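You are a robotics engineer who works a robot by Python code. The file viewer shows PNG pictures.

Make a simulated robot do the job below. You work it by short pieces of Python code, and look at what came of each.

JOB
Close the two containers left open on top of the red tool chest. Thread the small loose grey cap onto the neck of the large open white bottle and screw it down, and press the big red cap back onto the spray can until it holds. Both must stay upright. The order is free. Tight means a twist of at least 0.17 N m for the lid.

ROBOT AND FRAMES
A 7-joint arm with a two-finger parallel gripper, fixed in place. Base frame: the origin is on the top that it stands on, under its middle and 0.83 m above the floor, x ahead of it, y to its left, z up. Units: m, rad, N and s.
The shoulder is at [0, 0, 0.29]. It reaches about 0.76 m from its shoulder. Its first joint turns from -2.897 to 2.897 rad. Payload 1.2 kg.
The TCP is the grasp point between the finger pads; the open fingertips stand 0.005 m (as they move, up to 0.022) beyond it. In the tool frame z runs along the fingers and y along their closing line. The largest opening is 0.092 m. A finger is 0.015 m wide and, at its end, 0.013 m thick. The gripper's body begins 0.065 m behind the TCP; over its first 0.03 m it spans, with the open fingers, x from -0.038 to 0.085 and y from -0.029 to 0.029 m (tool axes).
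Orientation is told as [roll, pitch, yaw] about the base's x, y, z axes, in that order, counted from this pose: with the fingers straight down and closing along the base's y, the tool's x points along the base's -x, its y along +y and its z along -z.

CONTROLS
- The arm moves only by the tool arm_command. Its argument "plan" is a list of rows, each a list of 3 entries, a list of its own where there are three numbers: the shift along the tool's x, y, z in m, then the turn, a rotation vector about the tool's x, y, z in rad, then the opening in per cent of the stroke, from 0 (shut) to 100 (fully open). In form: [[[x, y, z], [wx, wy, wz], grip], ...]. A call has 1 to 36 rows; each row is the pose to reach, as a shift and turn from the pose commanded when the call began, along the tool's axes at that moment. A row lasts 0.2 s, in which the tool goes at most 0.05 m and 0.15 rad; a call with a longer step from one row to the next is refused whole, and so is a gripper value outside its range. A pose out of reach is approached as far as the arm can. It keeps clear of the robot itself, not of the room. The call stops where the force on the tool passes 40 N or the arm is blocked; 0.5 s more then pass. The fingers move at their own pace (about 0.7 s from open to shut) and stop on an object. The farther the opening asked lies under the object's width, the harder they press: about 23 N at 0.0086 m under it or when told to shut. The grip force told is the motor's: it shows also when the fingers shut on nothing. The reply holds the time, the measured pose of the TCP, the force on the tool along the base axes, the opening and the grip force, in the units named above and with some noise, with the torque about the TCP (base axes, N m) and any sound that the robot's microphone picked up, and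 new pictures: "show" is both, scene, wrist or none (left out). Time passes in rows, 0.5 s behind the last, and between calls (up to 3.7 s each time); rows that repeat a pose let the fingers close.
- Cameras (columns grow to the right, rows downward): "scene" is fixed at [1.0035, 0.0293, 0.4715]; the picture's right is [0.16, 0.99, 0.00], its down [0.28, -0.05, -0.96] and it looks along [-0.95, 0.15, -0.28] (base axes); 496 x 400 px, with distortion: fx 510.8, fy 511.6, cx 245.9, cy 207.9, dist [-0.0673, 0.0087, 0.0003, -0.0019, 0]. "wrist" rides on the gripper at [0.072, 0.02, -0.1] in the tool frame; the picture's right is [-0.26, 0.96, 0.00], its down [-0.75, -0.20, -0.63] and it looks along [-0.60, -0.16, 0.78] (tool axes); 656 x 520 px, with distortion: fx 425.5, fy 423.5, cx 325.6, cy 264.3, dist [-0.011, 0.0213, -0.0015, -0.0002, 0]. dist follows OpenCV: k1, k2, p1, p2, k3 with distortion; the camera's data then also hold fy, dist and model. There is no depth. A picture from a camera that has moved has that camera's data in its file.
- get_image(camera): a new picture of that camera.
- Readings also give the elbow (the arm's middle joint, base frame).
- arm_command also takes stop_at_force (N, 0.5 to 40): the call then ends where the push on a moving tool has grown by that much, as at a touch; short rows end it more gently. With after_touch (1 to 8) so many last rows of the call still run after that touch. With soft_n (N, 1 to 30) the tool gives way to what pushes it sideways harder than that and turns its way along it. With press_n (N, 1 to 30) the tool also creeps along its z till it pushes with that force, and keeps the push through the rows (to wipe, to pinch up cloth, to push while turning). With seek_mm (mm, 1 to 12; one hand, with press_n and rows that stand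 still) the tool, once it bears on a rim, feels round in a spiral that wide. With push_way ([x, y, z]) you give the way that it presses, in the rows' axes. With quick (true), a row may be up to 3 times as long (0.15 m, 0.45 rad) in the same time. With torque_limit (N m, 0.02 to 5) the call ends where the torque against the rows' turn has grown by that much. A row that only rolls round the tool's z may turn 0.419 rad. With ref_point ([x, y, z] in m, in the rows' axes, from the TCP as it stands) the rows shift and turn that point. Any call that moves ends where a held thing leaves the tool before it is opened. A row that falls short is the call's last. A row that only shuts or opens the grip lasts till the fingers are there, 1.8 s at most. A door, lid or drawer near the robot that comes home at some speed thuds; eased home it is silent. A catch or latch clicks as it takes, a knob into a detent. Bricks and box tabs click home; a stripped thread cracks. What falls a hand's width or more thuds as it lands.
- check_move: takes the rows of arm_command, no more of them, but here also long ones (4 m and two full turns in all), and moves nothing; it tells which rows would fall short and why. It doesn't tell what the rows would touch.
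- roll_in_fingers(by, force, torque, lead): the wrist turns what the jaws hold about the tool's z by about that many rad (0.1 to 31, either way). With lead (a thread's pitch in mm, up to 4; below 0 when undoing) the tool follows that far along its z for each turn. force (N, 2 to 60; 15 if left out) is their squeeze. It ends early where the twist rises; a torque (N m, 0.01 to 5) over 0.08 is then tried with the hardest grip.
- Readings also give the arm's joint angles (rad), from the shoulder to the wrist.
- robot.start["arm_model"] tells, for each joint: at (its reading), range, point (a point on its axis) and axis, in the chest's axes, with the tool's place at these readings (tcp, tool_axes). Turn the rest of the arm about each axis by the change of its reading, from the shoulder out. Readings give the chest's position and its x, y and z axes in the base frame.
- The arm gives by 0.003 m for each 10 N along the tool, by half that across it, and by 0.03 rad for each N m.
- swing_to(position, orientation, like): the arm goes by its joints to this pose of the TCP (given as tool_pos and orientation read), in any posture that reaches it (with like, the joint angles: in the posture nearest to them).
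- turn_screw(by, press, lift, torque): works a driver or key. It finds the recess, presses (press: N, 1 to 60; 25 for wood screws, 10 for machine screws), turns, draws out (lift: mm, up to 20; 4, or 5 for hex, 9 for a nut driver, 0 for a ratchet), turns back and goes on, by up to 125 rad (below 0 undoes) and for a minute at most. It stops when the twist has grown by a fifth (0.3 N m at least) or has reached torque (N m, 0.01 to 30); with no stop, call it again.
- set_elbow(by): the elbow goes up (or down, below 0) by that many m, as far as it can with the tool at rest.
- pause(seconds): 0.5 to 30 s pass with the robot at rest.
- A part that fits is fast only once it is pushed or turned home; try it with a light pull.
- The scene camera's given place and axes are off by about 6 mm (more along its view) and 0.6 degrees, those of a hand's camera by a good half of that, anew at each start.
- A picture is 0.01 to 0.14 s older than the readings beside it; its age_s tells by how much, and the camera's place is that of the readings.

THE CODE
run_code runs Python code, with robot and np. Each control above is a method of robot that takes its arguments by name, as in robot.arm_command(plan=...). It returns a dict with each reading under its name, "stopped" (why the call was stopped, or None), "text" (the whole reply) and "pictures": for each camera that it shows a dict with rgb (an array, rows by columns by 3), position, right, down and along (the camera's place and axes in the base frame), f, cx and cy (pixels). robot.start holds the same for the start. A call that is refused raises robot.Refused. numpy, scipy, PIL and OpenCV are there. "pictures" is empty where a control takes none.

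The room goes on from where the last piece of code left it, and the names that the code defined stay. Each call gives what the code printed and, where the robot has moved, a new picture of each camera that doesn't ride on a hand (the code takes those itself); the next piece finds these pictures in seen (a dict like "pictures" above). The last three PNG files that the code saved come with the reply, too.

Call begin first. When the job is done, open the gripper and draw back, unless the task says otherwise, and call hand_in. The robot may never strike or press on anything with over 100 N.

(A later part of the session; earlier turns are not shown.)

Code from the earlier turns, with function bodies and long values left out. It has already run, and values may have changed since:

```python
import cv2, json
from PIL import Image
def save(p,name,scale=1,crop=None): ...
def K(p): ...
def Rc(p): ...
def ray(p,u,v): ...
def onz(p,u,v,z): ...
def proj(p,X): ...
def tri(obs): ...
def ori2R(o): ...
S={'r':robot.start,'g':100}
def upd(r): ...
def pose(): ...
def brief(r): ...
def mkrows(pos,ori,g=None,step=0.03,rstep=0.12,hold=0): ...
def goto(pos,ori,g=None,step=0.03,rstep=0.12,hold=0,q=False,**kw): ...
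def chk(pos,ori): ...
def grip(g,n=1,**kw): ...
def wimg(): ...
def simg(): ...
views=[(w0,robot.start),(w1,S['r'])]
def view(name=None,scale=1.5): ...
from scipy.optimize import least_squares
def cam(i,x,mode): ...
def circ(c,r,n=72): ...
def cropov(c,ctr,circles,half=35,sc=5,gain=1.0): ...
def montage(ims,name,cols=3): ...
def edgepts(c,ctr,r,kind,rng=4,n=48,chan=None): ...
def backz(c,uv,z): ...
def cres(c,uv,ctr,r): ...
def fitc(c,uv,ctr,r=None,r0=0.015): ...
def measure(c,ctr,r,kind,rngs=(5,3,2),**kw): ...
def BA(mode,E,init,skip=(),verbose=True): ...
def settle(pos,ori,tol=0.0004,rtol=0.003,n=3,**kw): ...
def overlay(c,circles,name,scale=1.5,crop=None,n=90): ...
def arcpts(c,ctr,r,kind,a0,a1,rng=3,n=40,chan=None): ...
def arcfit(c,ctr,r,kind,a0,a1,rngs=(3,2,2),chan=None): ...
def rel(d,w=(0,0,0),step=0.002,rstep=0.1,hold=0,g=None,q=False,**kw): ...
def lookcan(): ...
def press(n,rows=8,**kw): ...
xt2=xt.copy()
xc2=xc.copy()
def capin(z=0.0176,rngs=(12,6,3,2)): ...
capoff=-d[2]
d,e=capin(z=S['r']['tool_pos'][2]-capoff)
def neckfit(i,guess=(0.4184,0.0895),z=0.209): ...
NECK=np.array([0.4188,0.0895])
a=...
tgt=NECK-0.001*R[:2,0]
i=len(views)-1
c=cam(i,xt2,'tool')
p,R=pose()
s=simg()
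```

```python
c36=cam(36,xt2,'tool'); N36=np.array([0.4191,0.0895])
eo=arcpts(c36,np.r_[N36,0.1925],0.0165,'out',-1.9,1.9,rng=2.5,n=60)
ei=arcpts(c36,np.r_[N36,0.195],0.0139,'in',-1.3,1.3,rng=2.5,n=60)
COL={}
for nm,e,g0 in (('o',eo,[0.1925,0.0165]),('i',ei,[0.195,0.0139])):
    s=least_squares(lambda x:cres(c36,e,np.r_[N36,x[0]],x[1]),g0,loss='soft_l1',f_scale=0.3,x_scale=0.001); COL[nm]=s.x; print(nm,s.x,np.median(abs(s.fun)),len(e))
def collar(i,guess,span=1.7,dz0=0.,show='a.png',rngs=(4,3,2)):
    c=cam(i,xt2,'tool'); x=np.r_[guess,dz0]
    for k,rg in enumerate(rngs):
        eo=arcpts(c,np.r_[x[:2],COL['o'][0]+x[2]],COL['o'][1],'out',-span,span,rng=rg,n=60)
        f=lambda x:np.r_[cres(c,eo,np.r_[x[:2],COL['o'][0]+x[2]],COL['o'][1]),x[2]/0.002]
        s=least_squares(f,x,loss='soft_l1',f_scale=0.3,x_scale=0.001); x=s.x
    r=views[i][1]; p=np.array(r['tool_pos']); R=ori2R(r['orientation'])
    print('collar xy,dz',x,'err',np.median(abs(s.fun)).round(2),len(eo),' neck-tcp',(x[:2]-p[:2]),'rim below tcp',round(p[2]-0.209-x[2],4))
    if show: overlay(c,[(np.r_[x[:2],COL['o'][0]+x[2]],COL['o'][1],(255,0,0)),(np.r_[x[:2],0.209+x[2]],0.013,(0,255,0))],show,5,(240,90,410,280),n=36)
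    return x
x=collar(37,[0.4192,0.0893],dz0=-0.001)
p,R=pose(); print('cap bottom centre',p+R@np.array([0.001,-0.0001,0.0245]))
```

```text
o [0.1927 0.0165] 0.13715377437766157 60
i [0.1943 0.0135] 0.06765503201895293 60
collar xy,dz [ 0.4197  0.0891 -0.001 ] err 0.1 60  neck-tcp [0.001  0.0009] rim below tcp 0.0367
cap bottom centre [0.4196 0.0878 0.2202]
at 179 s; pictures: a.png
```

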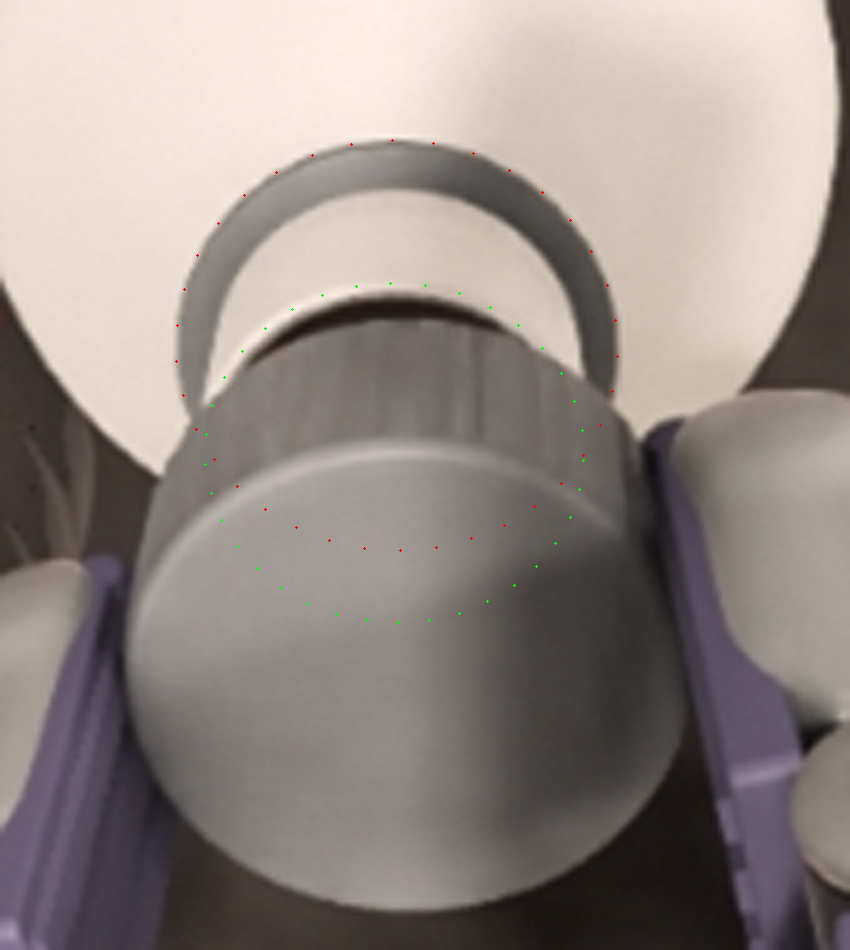

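```python
def lookneck(guess=None):
    w=view(); i=len(views)-1; p,R=pose()
    x=collar(i,p[:2]+0.001*R[:2,0] if guess is None else guess,rngs=(5,3,2))
    cb=p+R@np.array([0.001,-0.0001,0.0245]); print('neck - cap bottom',np.r_[x[:2],0.209+x[2]]-cb)
    s=simg(); save(s,'s.png',8,(175,220,255,320)); return np.r_[x[:2],0.209+x[2]]-cb
rel([0.0001,0.0013,-0.009],step=0.0015,stop_at_force=2.5)
d=lookneck()
```

```text
t 180.3 pos [0.4189, 0.0894, 0.2369] ori [0.004, -0.002, 2.7] F [0.1, -0.1, -0.2] T [0.03, 0.04, -0.04] open 0.0322 ff 22.1 q [-0.182, 0.532, 0.058, 1.492, 0.07, 1.119, -2.529] stopped None
   > joints allow a turn about the tool's z of: [6.283, -1.222]
38 tool [0.4189 0.0894 0.2369] [0.004, -0.002, 2.7] cam in tool [ 0.0707  0.0186 -0.1006] along [-0.6029 -0.1656  0.7805]
collar xy,dz [ 0.4195  0.0888 -0.0002] err 0.1 60  neck-tcp [ 0.0006 -0.0006] rim below tcp 0.0281
neck - cap bottom [-0.0002 -0.0002 -0.0036]
at 181 s; pictures: scene, a.png, s.png
```

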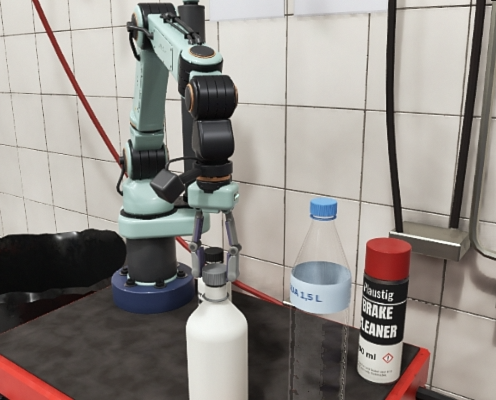

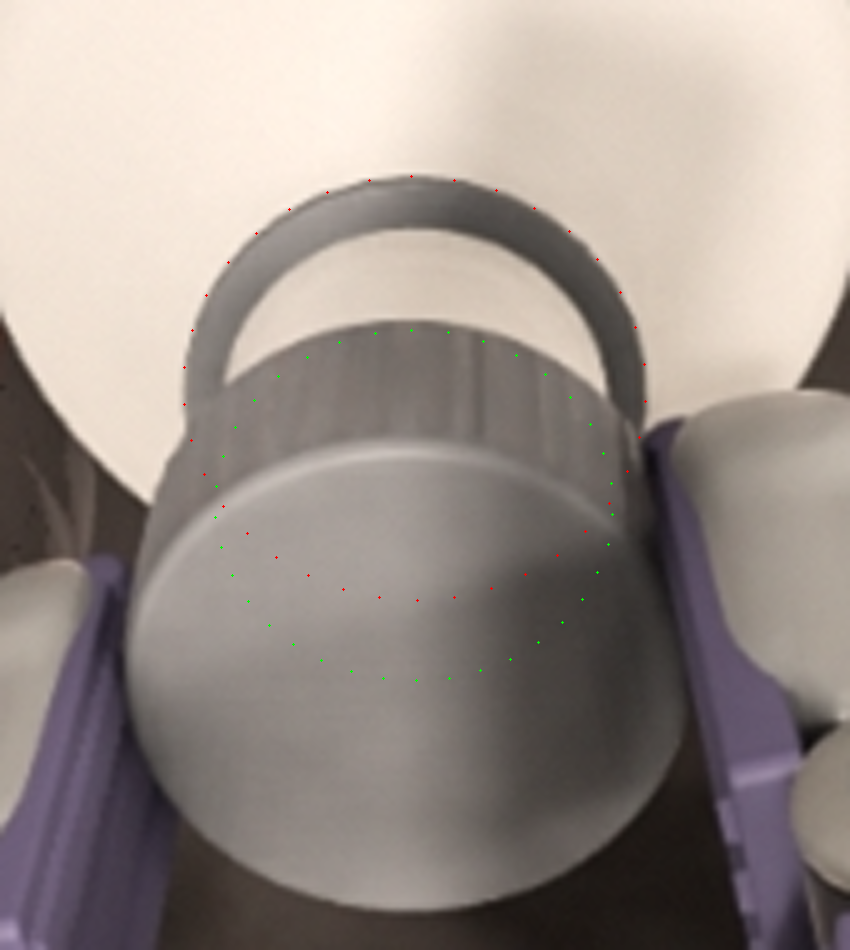

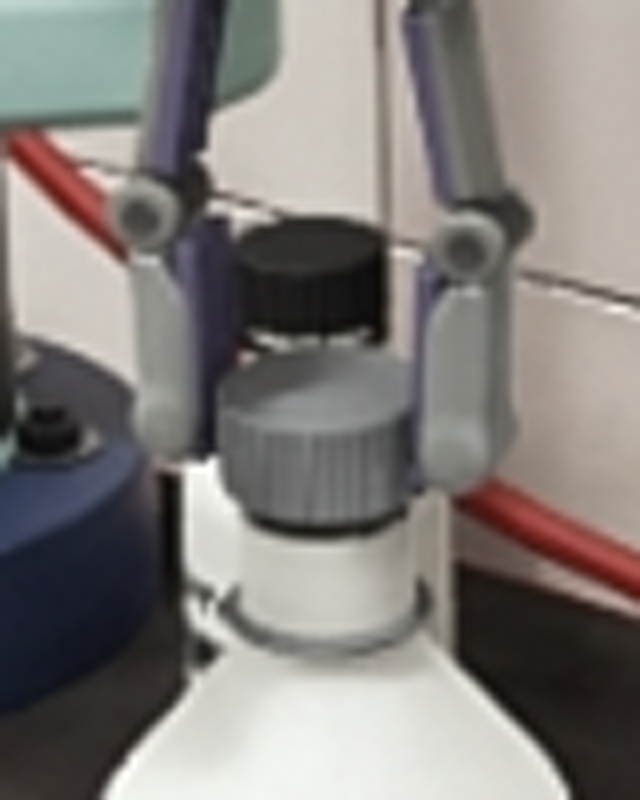

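```python
rel([-0.0001,-0.0001,-0.018],step=0.001,stop_at_force=2.5)
d=lookneck()
```

```text
t 184.5 pos [0.42, 0.0914, 0.2233] ori [0.002, -0.002, 2.7] F [-0.7, -1.1, 0.7] T [-0.02, -0.03, 0.02] open 0.0322 ff 22.0 q [-0.183, 0.55, 0.056, 1.517, 0.065, 1.075, -2.524] stopped stopped in row 16: the force on the tool changed by as much as was asked; the commanded pose now lies on the row's line, as far along as the tool got
   > joints allow a turn about the tool's z of: [6.283, -1.222]
   > stopped in row 16: the force on the tool changed by as much as was asked; the commanded pose now lies on the row's line, as far along as the tool got
39 tool [0.42   0.0914 0.2233] [0.002, -0.002, 2.7] cam in tool [ 0.0708  0.0203 -0.1008] along [-0.6014 -0.1636  0.782 ]
collar xy,dz [0.4209 0.0909 0.001 ] err 0.18 60  neck-tcp [ 0.0009 -0.0005] rim below tcp 0.0133
neck - cap bottom [ 0.0001 -0.0002  0.0112]
at 185 s; pictures: scene, a.png, s.png
```

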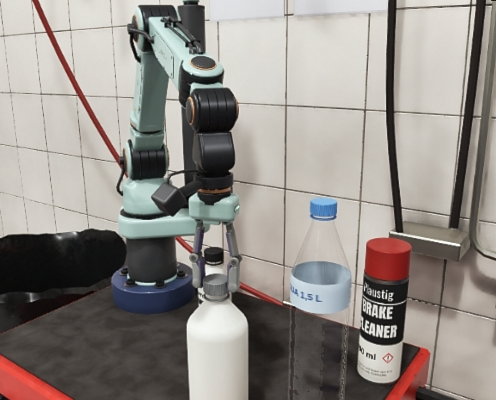

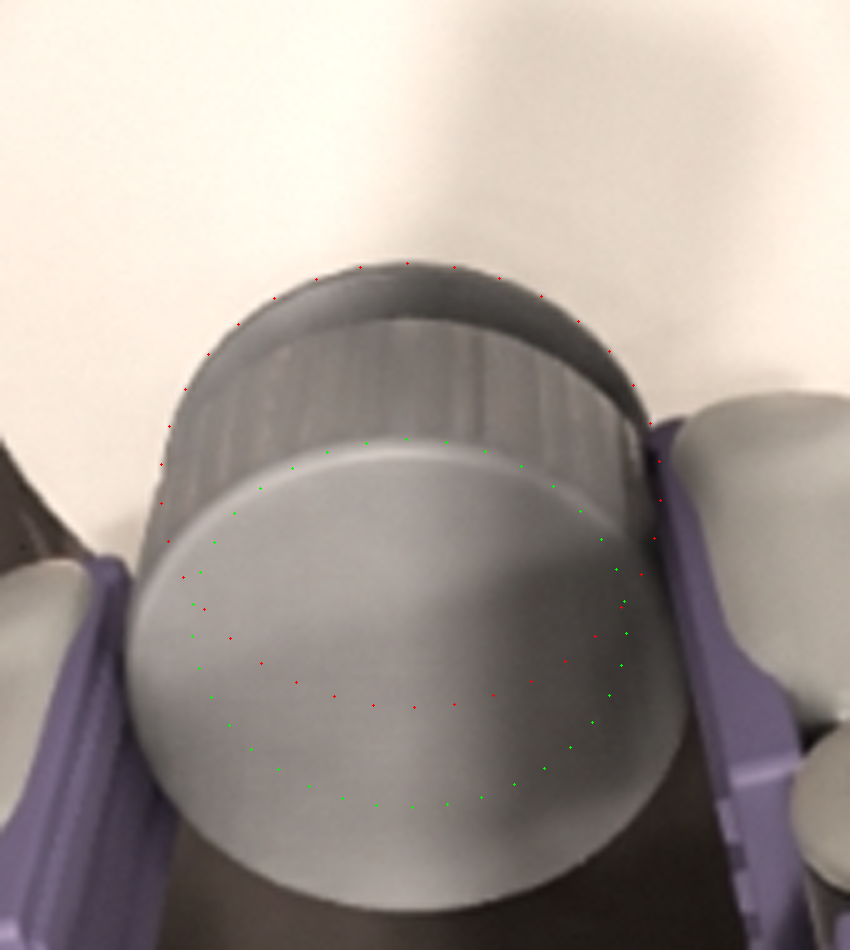

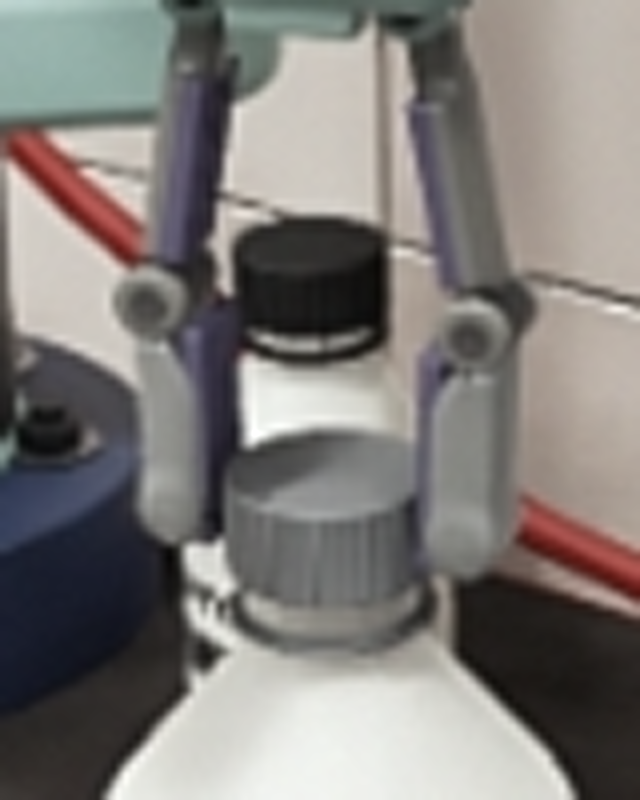

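```python
rel([-0.0003,-0.0008,0],hold=1)
def turn(a,press_n=4,tl=0.12,per=0.1,hold=0,ref=(0.001,0,0),dz=0.0,**kw):
    n=int(np.ceil(abs(a)/per))
    rows=[[[0,0,dz*i/n],[0,0,a*i/n],S['g']] for i in range(1,n+1)]
    k=dict(kw)
    if press_n: k['press_n']=press_n
    if tl: k['torque_limit']=tl
    if ref is not None: k['ref_point']=list(ref)
    r=upd(robot.arm_command(plan=rows+[rows[-1]]*hold,**k)); brief(r); return r
turn(1.0)
w=view('w.png'); s=simg(); save(s,'s.png',8,(175,220,255,320))
```

```text
t 185.6 pos [0.4182, 0.09, 0.2237] ori [0.002, -0.001, 2.697] F [-1.0, 1.3, 0.3] T [0.05, -0.04, 0.02] open 0.0322 ff 22.0 q [-0.18, 0.548, 0.058, 1.52, 0.061, 1.073, -2.524] stopped None
   > joints allow a turn about the tool's z of: [6.283, -1.222]
t 188.1 pos [0.4206, 0.0906, 0.222] ori [0.002, 0.004, 1.694] F [-1.1, 1.2, 2.9] T [-0.03, -0.01, 0.02] open 0.0322 ff 22.0 q [-0.075, 0.565, 0.255, 1.51, 0.288, 1.066, -1.658] stopped None
   > joints allow a turn about the tool's z of: [5.236, -2.269]
40 tool [0.4206 0.0907 0.222 ] [0.002, 0.004, 1.694] cam in tool [ 0.0725  0.0217 -0.1022] along [-0.6049 -0.1636  0.7793]
at 189 s; pictures: scene, w.png, s.png
```

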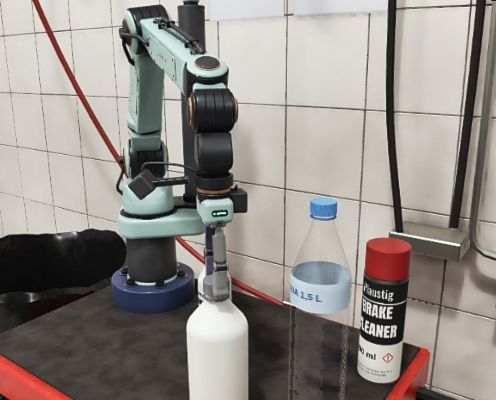

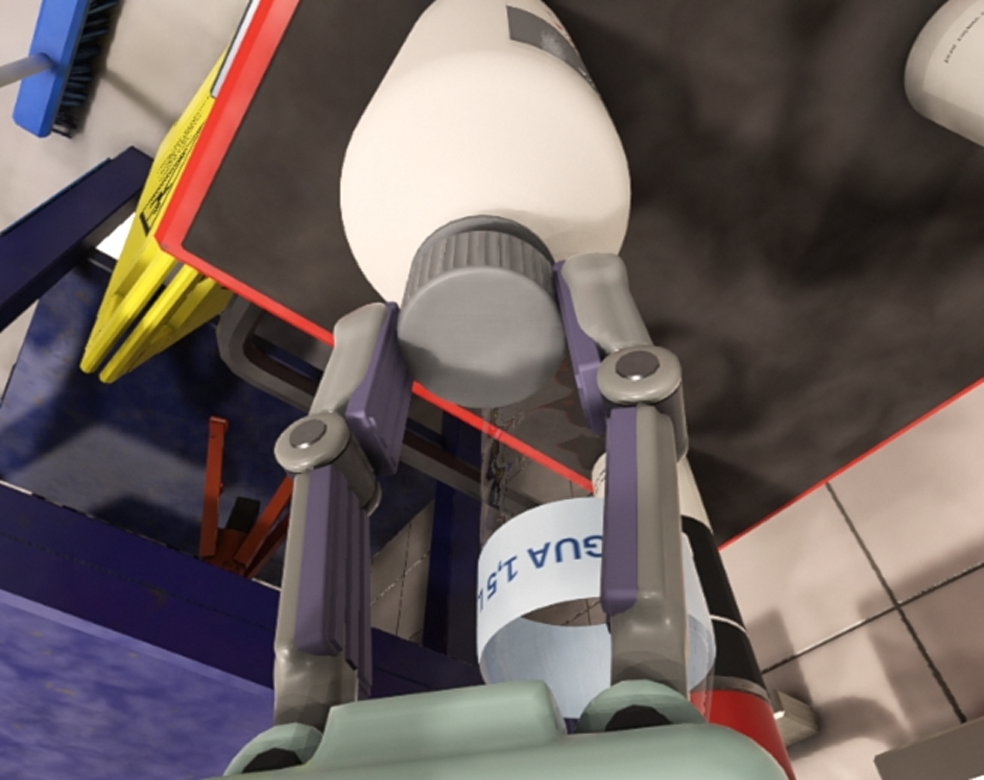

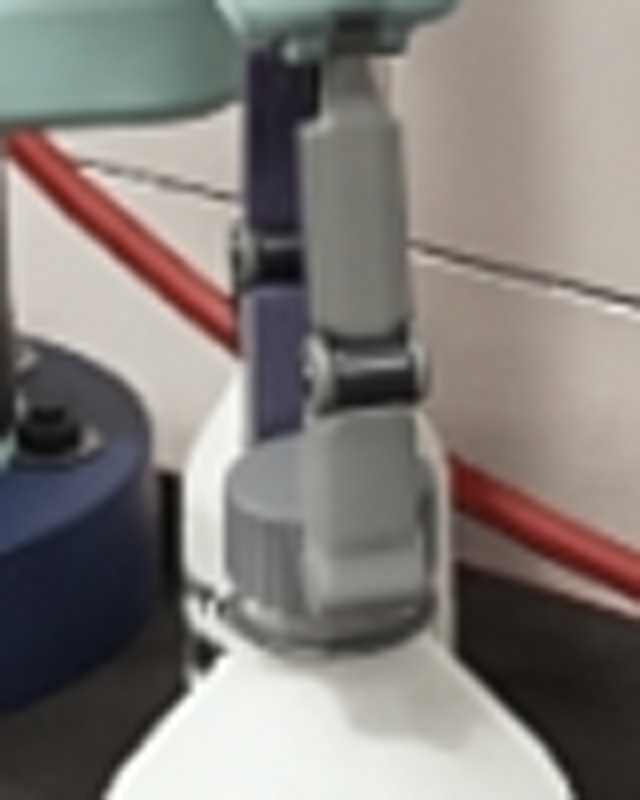

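```python
def unwrap(i,ctr=(0.4188,0.0895),r=0.0365):
    c=cam(i,xt2,'tool'); A,Z=np.meshgrid(np.radians(np.arange(90,330,0.25)),np.arange(0.15,0,-0.0007))
    P=np.c_[ctr[0]+r*np.cos(A.ravel()),ctr[1]+r*np.sin(A.ravel()),Z.ravel()]
    uv=proj(c,P).reshape(A.shape+(2,)).astype(np.float32)
    im=cv2.remap(c['rgb'],uv[...,0],uv[...,1],cv2.INTER_LINEAR)
    vis=((c['position'][:2]-P[:,:2])*(P[:,:2]-ctr)).sum(1).reshape(A.shape)>0
    im[~vis]=0
    for a in range(90,330,30):
        cv2.line(im,((a-90)*4,0),((a-90)*4,214),(0,255,0),1); cv2.putText(im,str(a),((a-90)*4+2,12),0,0.4,(0,160,255),1)
    return im
turn(1.0)
w=view('w.png'); s=simg(); save(s,'s.png',8,(175,220,255,320))
Image.fromarray(np.vstack([unwrap(i) for i in (26,28,40,41)])).save('a.png')
```

```text
t 191.1 pos [0.4187, 0.0896, 0.2222] ori [0.002, 0.004, 0.7] F [-1.5, 0.9, 3.5] T [0.06, 0.08, 0.07] open 0.0322 ff 21.6 q [0.028, 0.602, 0.452, 1.485, 0.518, 1.049, -0.805] stopped None
   > joints allow a turn about the tool's z of: [4.189, -3.316]
41 tool [0.4187 0.0896 0.2222] [0.002, 0.006, 0.698] cam in tool [ 0.0713  0.0206 -0.0999] along [-0.6028 -0.163   0.7811]
at 192 s; pictures: scene, w.png, s.png, a.png
```

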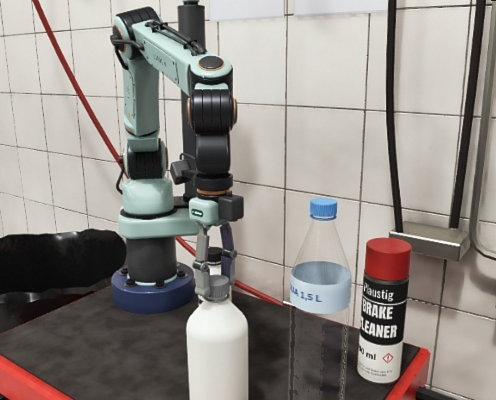

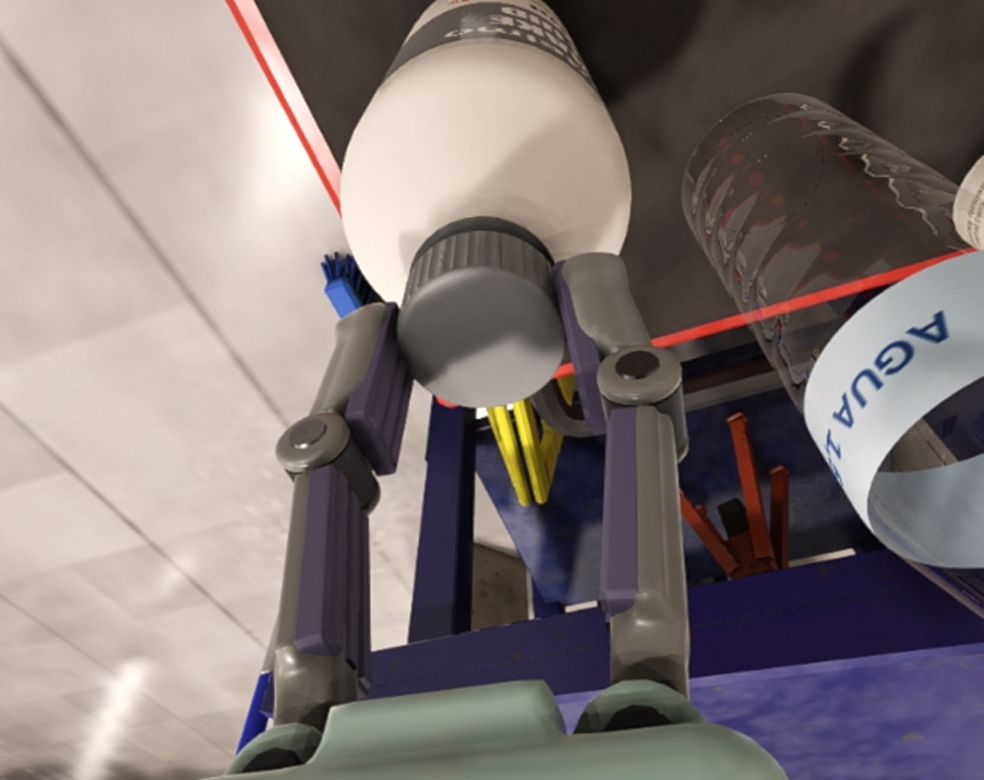

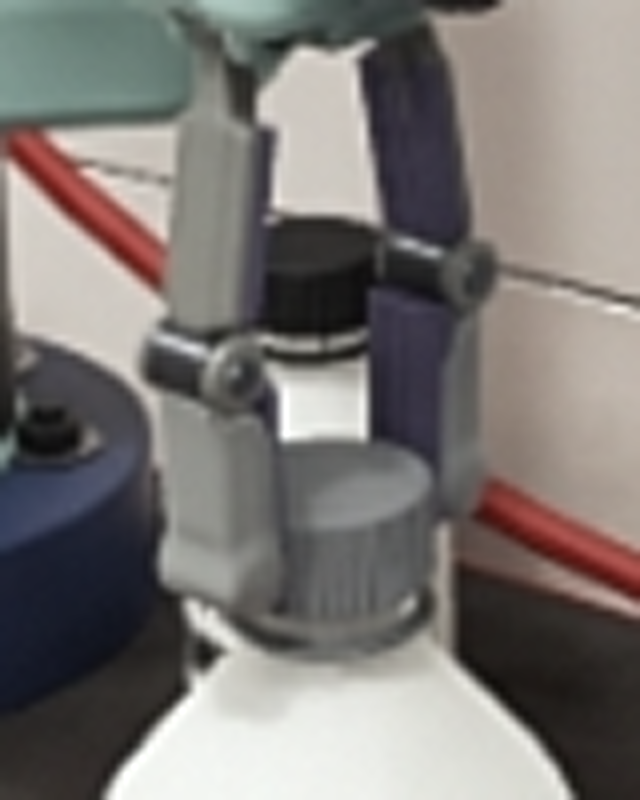

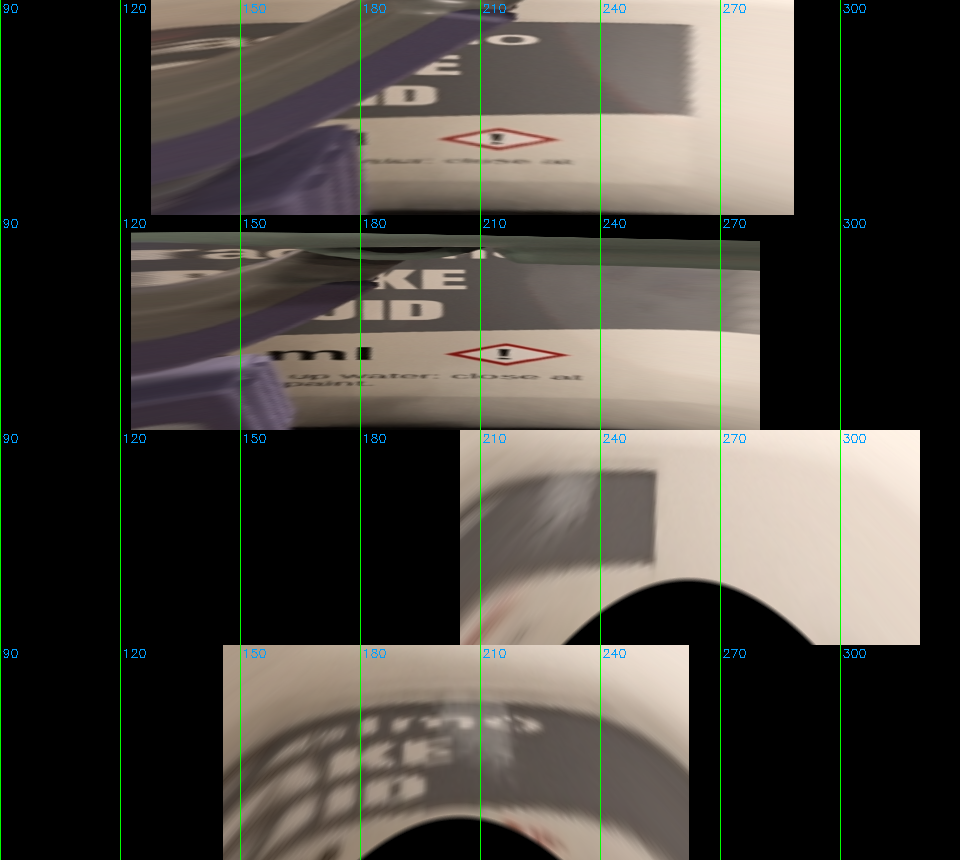

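```python
turn(1.1,tl=0.1)
w=view('w.png'); s=simg(); save(s,'s.png',8,(175,220,255,320))
Image.fromarray(np.vstack([unwrap(i,r=0.039) for i in (26,12,41,42)])).save('a.png')
```

```text
t 194.2 pos [0.4208, 0.0901, 0.2208] ori [0.0, 0.004, -0.401] F [-0.6, 2.5, 3.2] T [0.31, -0.03, 0.0] open 0.0322 ff 22.6 q [0.129, 0.663, 0.668, 1.45, 0.782, 1.004, 0.134] stopped None
   > joints allow a turn about the tool's z of: [3.142, -4.363]
42 tool [0.4206 0.0903 0.2207] [0.001, 0.004, -0.403] cam in tool [ 0.0725  0.0203 -0.1007] along [-0.603  -0.1633  0.7808]
at 195 s; pictures: scene, w.png, s.png, a.png
```

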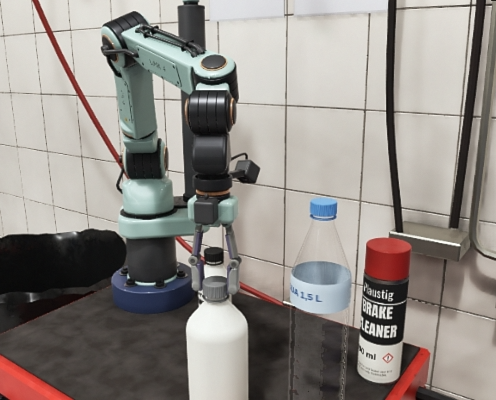

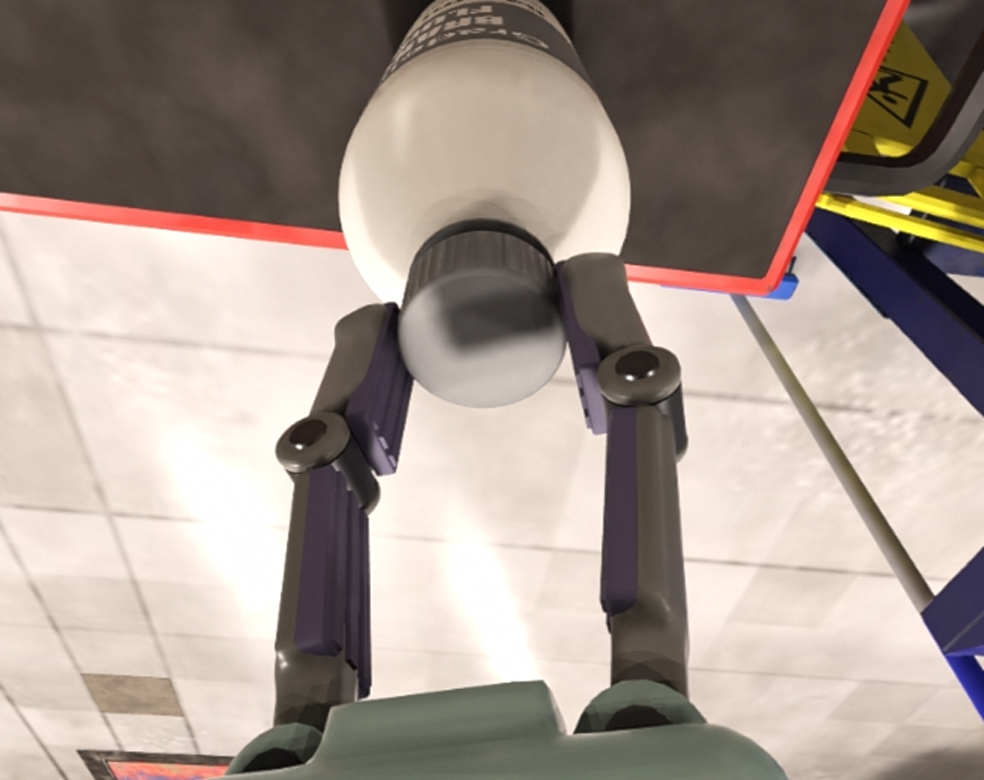

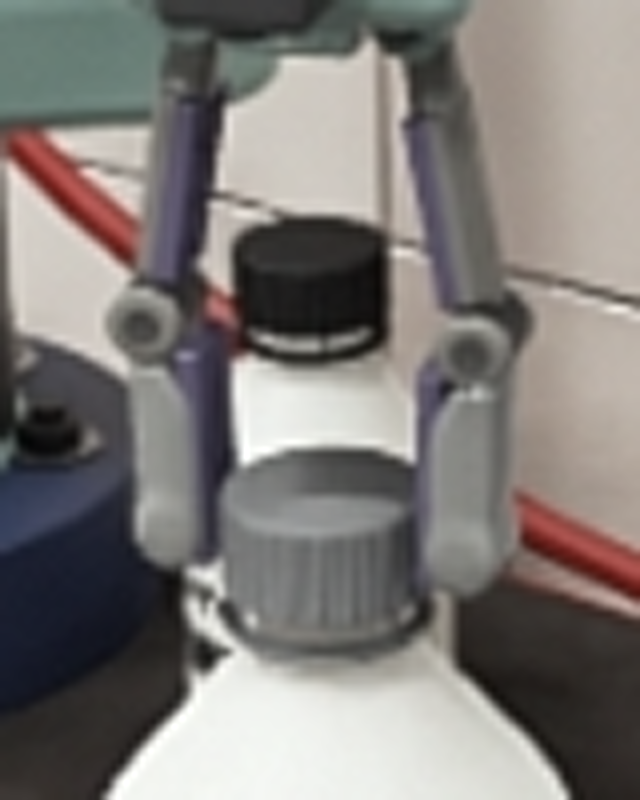

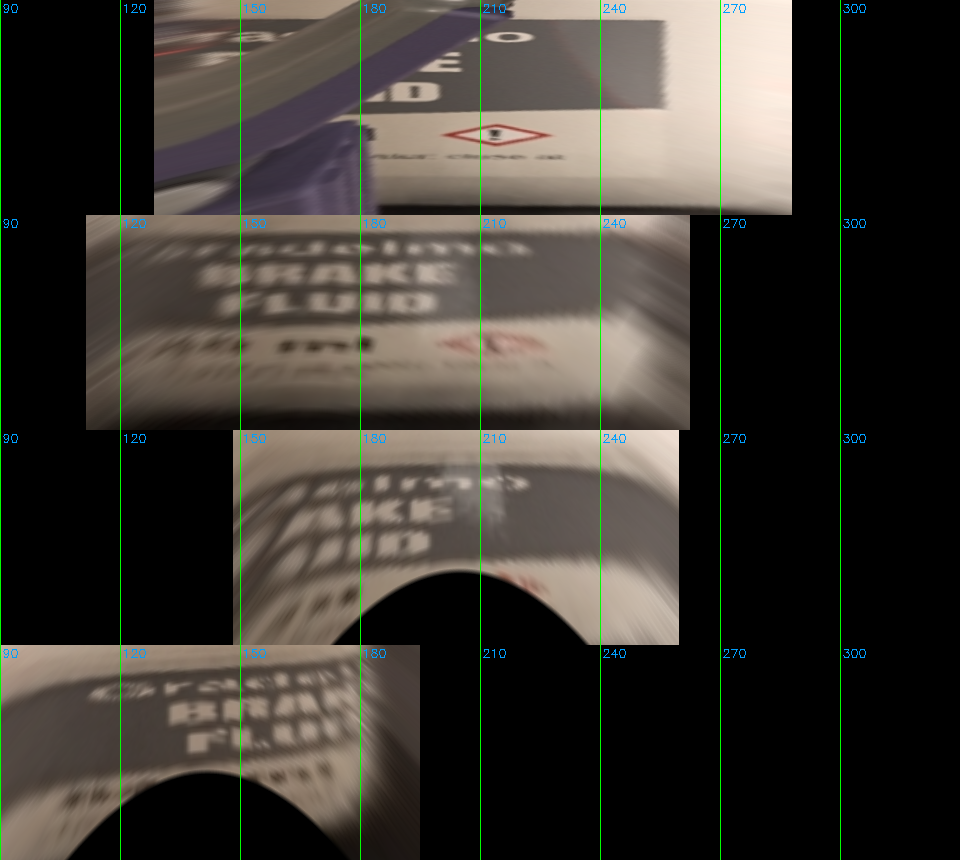

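```python
rel([0,0.0005,0.001],hold=1)
grip(42); grip(55)
rel([0,0,0.004],hold=1,q=True)
p,R=pose()
goto([0.4195,0.090,0.226],[0,0,1.9],rstep=0.14,hold=1,stop_at_force=5)
def capfit(show='a.png',ztop=0.2135):
    w=view(); i=len(views)-1; c=cam(i,xt2,'tool'); p,R=pose()
    x=np.r_[p[:2],ztop]
    for rg in (8,4,3,2):
        e=edgepts(c,x,0.0162,'abs',rg,n=72)
        s=least_squares(lambda x:np.r_[cres(c,e,x,0.0162),(x[2]-ztop)/0.002],x,loss='soft_l1',f_scale=0.3,x_scale=0.001); x=s.x
    print('cap top',x,'err',np.median(abs(s.fun)).round(2),len(e),'cap-tcp',x-p,'in tool',R.T@(x-p))
    if show: overlay(c,[(x,0.0162,(0,255,0))],show,5,(240,110,410,290),n=36)
    return x-p
d=capfit(); s=simg(); save(s,'s.png',8,(175,220,255,320)); save(views[-1][0],'w.png',1.5)
```

```text
t 195.2 pos [0.4209, 0.0905, 0.2208] ori [0.001, 0.004, -0.403] F [-0.8, 1.0, -0.2] T [0.32, -0.12, 0.01] open 0.0322 ff 21.9 q [0.133, 0.663, 0.672, 1.452, 0.78, 1.0, 0.14] stopped None
   > joints allow a turn about the tool's z of: [3.142, -4.363]
t 195.8 pos [0.4208, 0.0906, 0.2213] ori [-0.002, 0.001, -0.404] F [0.4, 1.1, 1.0] T [0.01, -0.03, 0.01] open 0.0386 ff 0.0 q [0.126, 0.661, 0.668, 1.452, 0.785, 1.0, 0.138] stopped None
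   > mean force: [-0.39, 0.51, -0.13]
   > joints allow a turn about the tool's z of: [3.142, -4.363]
t 196.6 pos [0.421, 0.0905, 0.2212] ori [-0.004, 0.001, -0.402] F [-0.3, 0.3, -0.6] T [-0.04, -0.02, -0.03] open 0.0505 ff 0.0 q [0.124, 0.661, 0.665, 1.45, 0.787, 1.002, 0.136] stopped None
   > mean force: [0.04, -0.54, 0.06]
   > joints allow a turn about the tool's z of: [3.142, -4.363]
t 201.4 pos [0.4195, 0.0868, 0.2255] ori [-0.003, -0.001, 1.902] F [-0.1, 0.3, -0.3] T [0.05, 0.0, 0.0] open 0.0505 ff 0.0 q [-0.147, 0.552, 0.108, 1.506, 0.12, 1.08, -1.772] stopped None
   > joints allow a turn about the tool's z of: [5.411, -2.094]
43 tool [0.4195 0.0869 0.2254] [-0.003, -0.001, 1.9] cam in tool [ 0.0717  0.017  -0.1001] along [-0.6032 -0.1615  0.7811]
cap top [0.4195 0.0884 0.214 ] err 0.18 72 cap-tcp [ 0.      0.0015 -0.0114] in tool [-0.0014 -0.0005  0.0115]
at 202 s; pictures: scene, a.png, s.png, w.png
```

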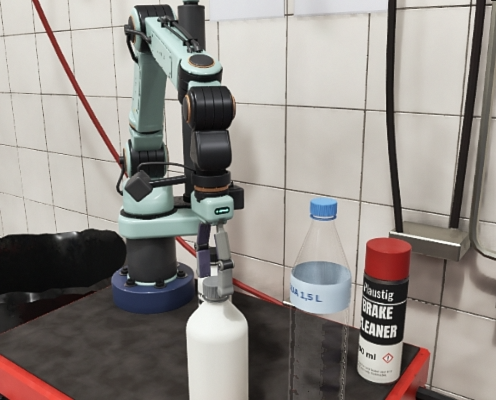

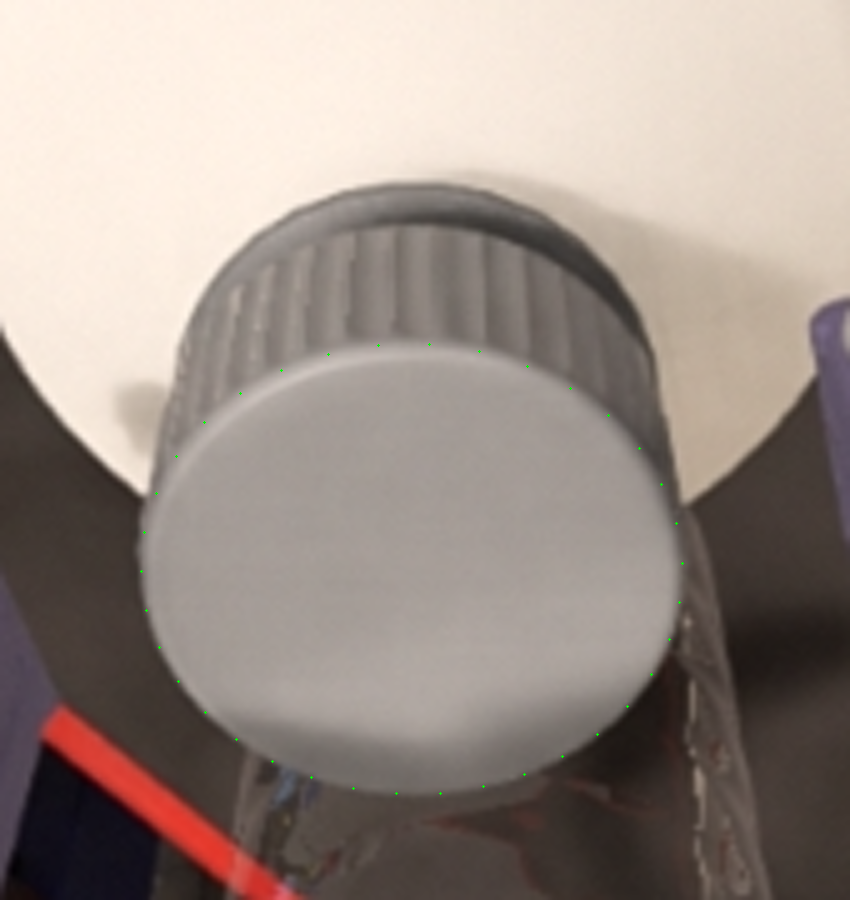

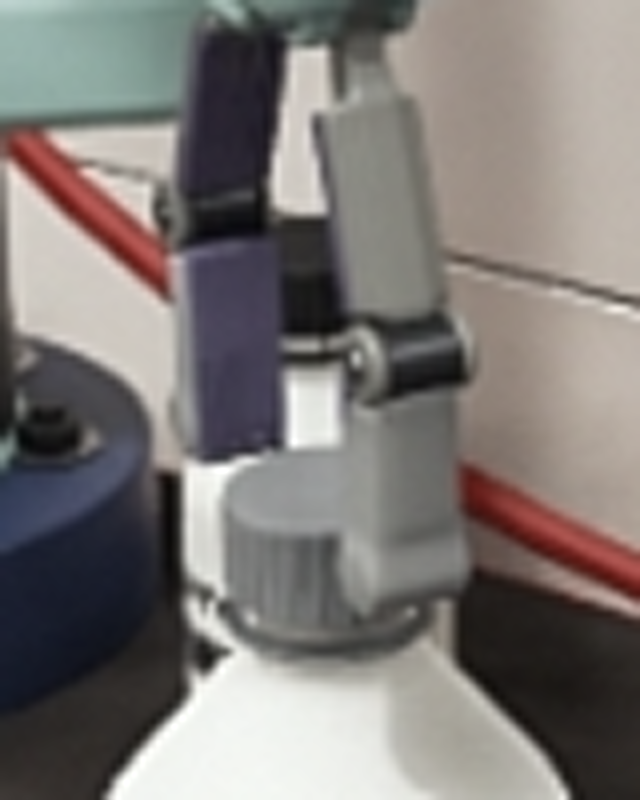

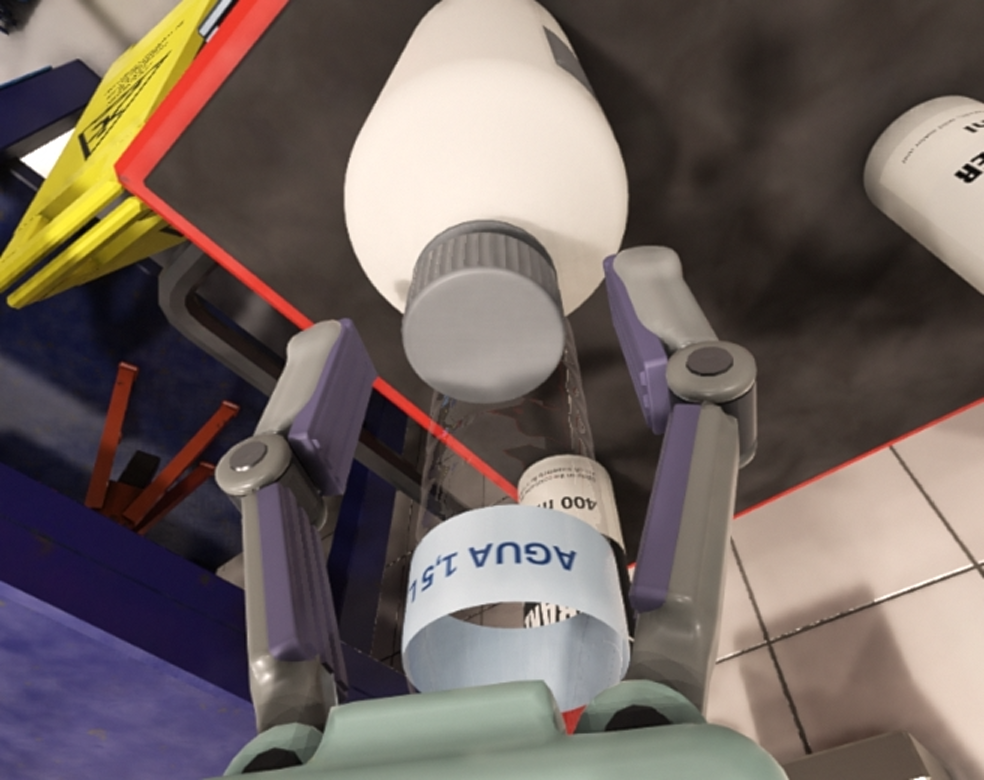

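```python
rel([d[0],d[1],d[2]+0.0065],step=0.0015,hold=1)
d=capfit(show=None)
if np.linalg.norm(d[:2])>0.0005:
    rel([d[0],d[1],0],hold=1); d=capfit(show=None)
grip(40); grip(31); grip(15)
d=capfit(show=None); p,R=pose(); ref=R.T@d; ref[1]=0; ref[2]=0; print(ref)
turn(1.0,press_n=5,tl=0.1,per=0.08,ref=ref)
w=view('w.png'); s=simg(); save(s,'s.png',8,(175,220,255,320))
Image.fromarray(np.vstack([unwrap(i,r=0.039) for i in (26,43,len(views)-1)])).save('a.png')
```

```text
t 203.0 pos [0.4202, 0.0907, 0.2193] ori [-0.001, -0.001, 1.898] F [-0.1, -0.1, 0.4] T [-0.05, 0.02, 0.0] open 0.0505 ff 0.0 q [-0.148, 0.559, 0.112, 1.518, 0.122, 1.063, -1.763] stopped None
   > joints allow a turn about the tool's z of: [5.411, -2.094]
44 tool [0.4202 0.0906 0.2194] [-0.001, -0.001, 1.898] cam in tool [ 0.0721  0.019  -0.1015] along [-0.6014 -0.1627  0.7822]
cap top [0.421  0.0899 0.2137] err 0.21 72 cap-tcp [ 0.0008 -0.0007 -0.0057] in tool [ 0.0009 -0.0006  0.0057]
t 204.1 pos [0.4208, 0.0881, 0.2201] ori [-0.001, -0.001, 1.898] F [0.3, -0.1, -0.4] T [-0.03, 0.03, 0.0] open 0.0505 ff 0.1 q [-0.147, 0.56, 0.11, 1.515, 0.12, 1.065, -1.765] stopped None
   > joints allow a turn about the tool's z of: [5.411, -2.094]
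45 tool [0.4208 0.088  0.22  ] [-0.001, -0.001, 1.898] cam in tool [ 0.0718  0.0187 -0.1006] along [-0.6035 -0.1623  0.7807]
cap top [0.4208 0.0885 0.2143] err 0.21 72 cap-tcp [-0.      0.0005 -0.0057] in tool [-0.0004 -0.0001  0.0057]
t 205.1 pos [0.4208, 0.088, 0.22] ori [-0.001, -0.001, 1.898] F [1.5, 0.2, 0.0] T [-0.06, 0.0, -0.02] open 0.0363 ff 0.1 q [-0.147, 0.56, 0.11, 1.515, 0.12, 1.063, -1.765] stopped None
   > mean force: [-0.25, -0.34, 0.18]
   > joints allow a turn about the tool's z of: [5.411, -2.094]
t 205.7 pos [0.4208, 0.0881, 0.2201] ori [-0.001, -0.001, 1.898] F [0.1, -0.3, 1.3] T [0.01, -0.03, -0.01] open 0.0324 ff 7.5 q [-0.147, 0.56, 0.11, 1.515, 0.12, 1.063, -1.765] stopped None
   > mean force: [-0.2, 0.05, 0.55]
   > joints allow a turn about the tool's z of: [5.411, -2.094]
t 206.5 pos [0.4209, 0.0881, 0.2202] ori [-0.003, 0.0, 1.901] F [0.3, -0.1, 0.1] T [0.05, -0.05, 0.03] open 0.0324 ff 23.2 q [-0.145, 0.56, 0.11, 1.517, 0.119, 1.061, -1.765] stopped None
   > mean force: [-0.23, -0.05, 0.45]
   > joints allow a turn about the tool's z of: [5.411, -2.094]
46 tool [0.4209 0.0881 0.2202] [-0.005, 0.0, 1.901] cam in tool [ 0.0717  0.0184 -0.0993] along [-0.603  -0.1661  0.7802]
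cap top [0.4209 0.0884 0.2146] err 0.2 72 cap-tcp [-0.      0.0003 -0.0056] in tool [-0.0003 -0.0001  0.0056]
[-0.0003  0.      0.    ]
t 210.2 pos [0.4204, 0.0884, 0.2196] ori [-0.004, 0.002, 0.901] F [0.2, -0.7, 4.7] T [-0.19, -0.11, 0.02] open 0.0324 ff 22.6 q [-0.04, 0.578, 0.312, 1.51, 0.353, 1.047, -0.902] stopped None
   > joints allow a turn about the tool's z of: [4.538, -3.142]
47 tool [0.4189 0.0892 0.2188] [-0.008, 0.001, 0.899] cam in tool [ 0.0706  0.0198 -0.1015] along [-0.604  -0.1639  0.7799]
at 211 s; pictures: scene, w.png, s.png, a.png
```

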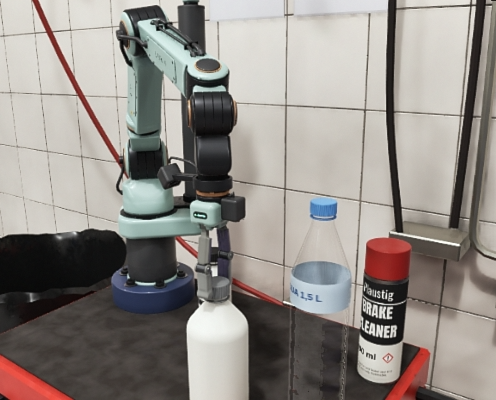

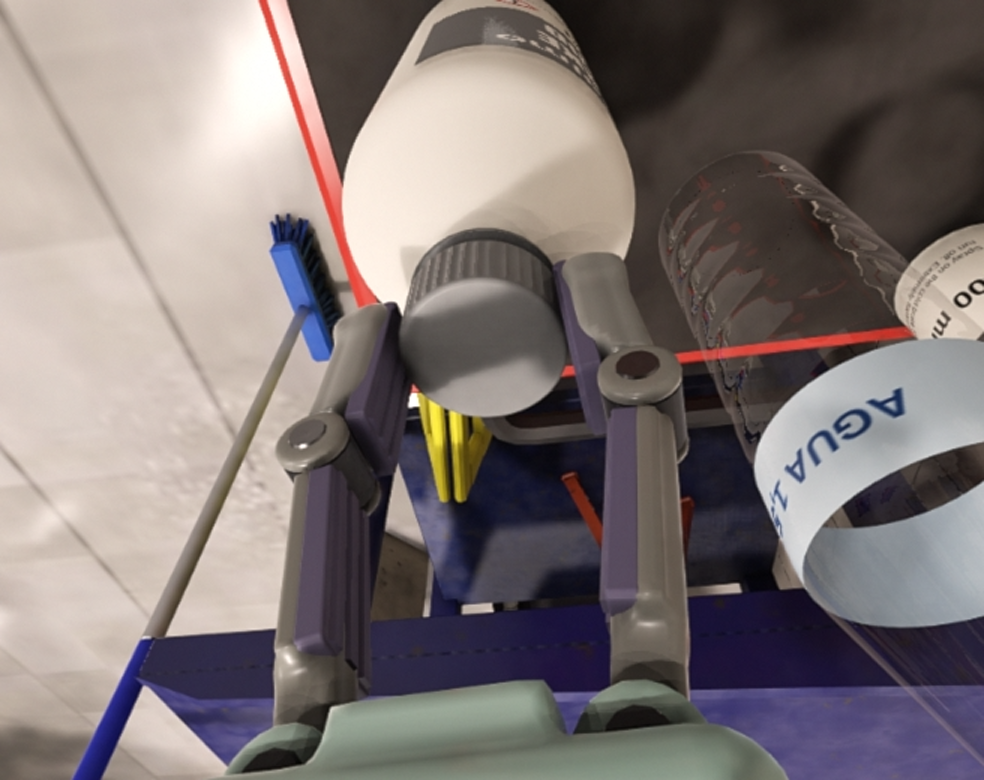

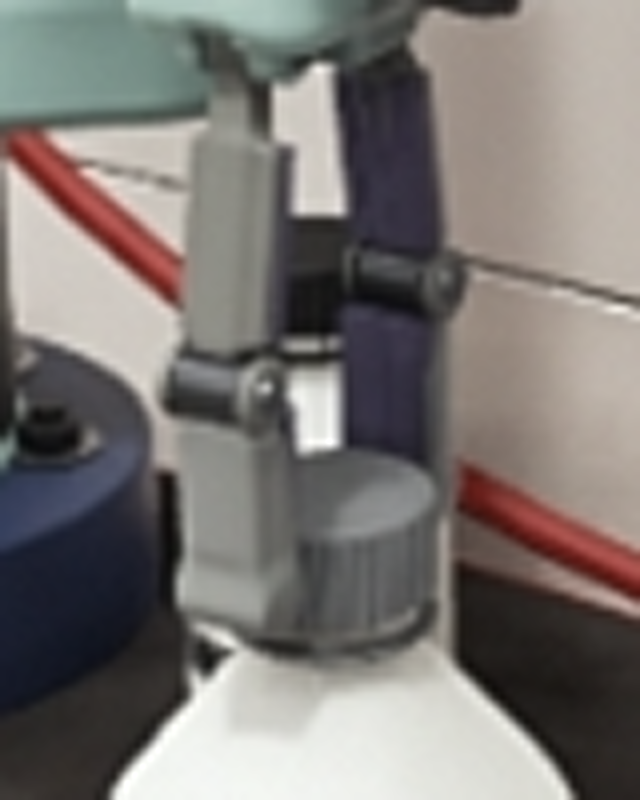

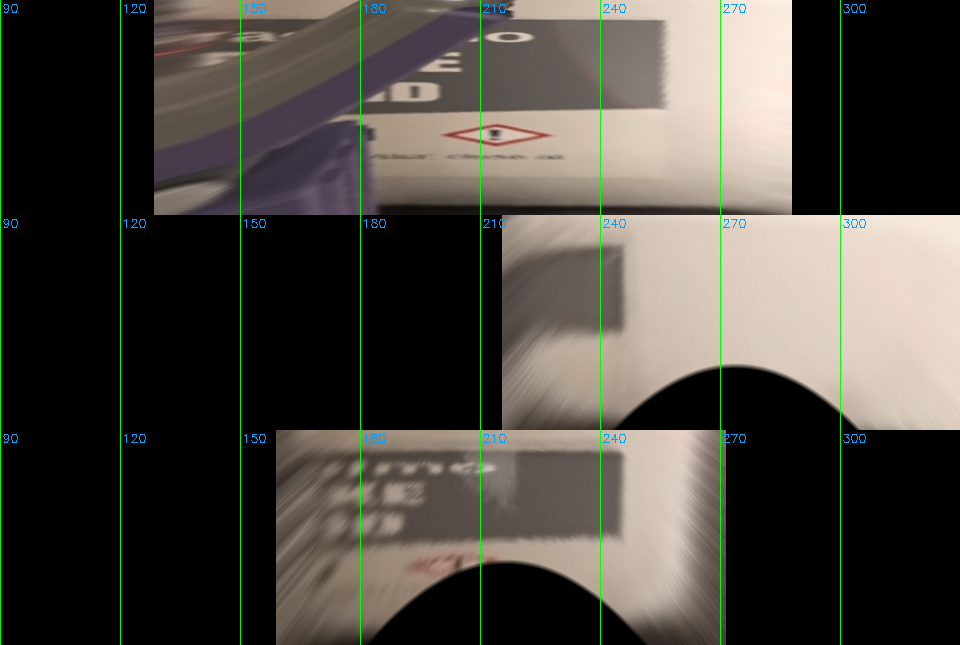

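```python
turn(1.2,press_n=6,tl=0.1,per=0.06,ref=ref)
w=view('w.png'); s=simg(); save(s,'s.png',8,(175,220,255,320))
Image.fromarray(np.vstack([unwrap(i,r=0.039) for i in (42,47,len(views)-1)])).save('a.png')
print([robot.pause(seconds=0.5)['wrist_torque'] for k in range(4)])
```

```text
t 215.5 pos [0.4184, 0.0887, 0.2184] ori [-0.006, -0.004, -0.066] F [-1.6, -1.1, 0.6] T [-0.06, 0.03, -0.1] open 0.0324 ff 22.7 q [0.056, 0.613, 0.504, 1.494, 0.579, 1.021, -0.073] stopped stopped in row 18: the torque grew by the amount asked; the commanded pose is now the measured one
   > joints allow a turn about the tool's z of: [3.491, -4.014]
   > stopped in row 18: the torque grew by the amount asked; the commanded pose is now the measured one
48 tool [0.4185 0.0887 0.2184] [-0.006, -0.006, -0.064] cam in tool [ 0.0709  0.0206 -0.1034] along [-0.6006 -0.1639  0.7825]
[[-0.02, 0.01, 0.01], [-0.04, 0.05, 0.02], [-0.04, 0.02, -0.02], [-0.04, 0.02, -0.01]]
at 218 s; pictures: scene, w.png, s.png, a.png
```

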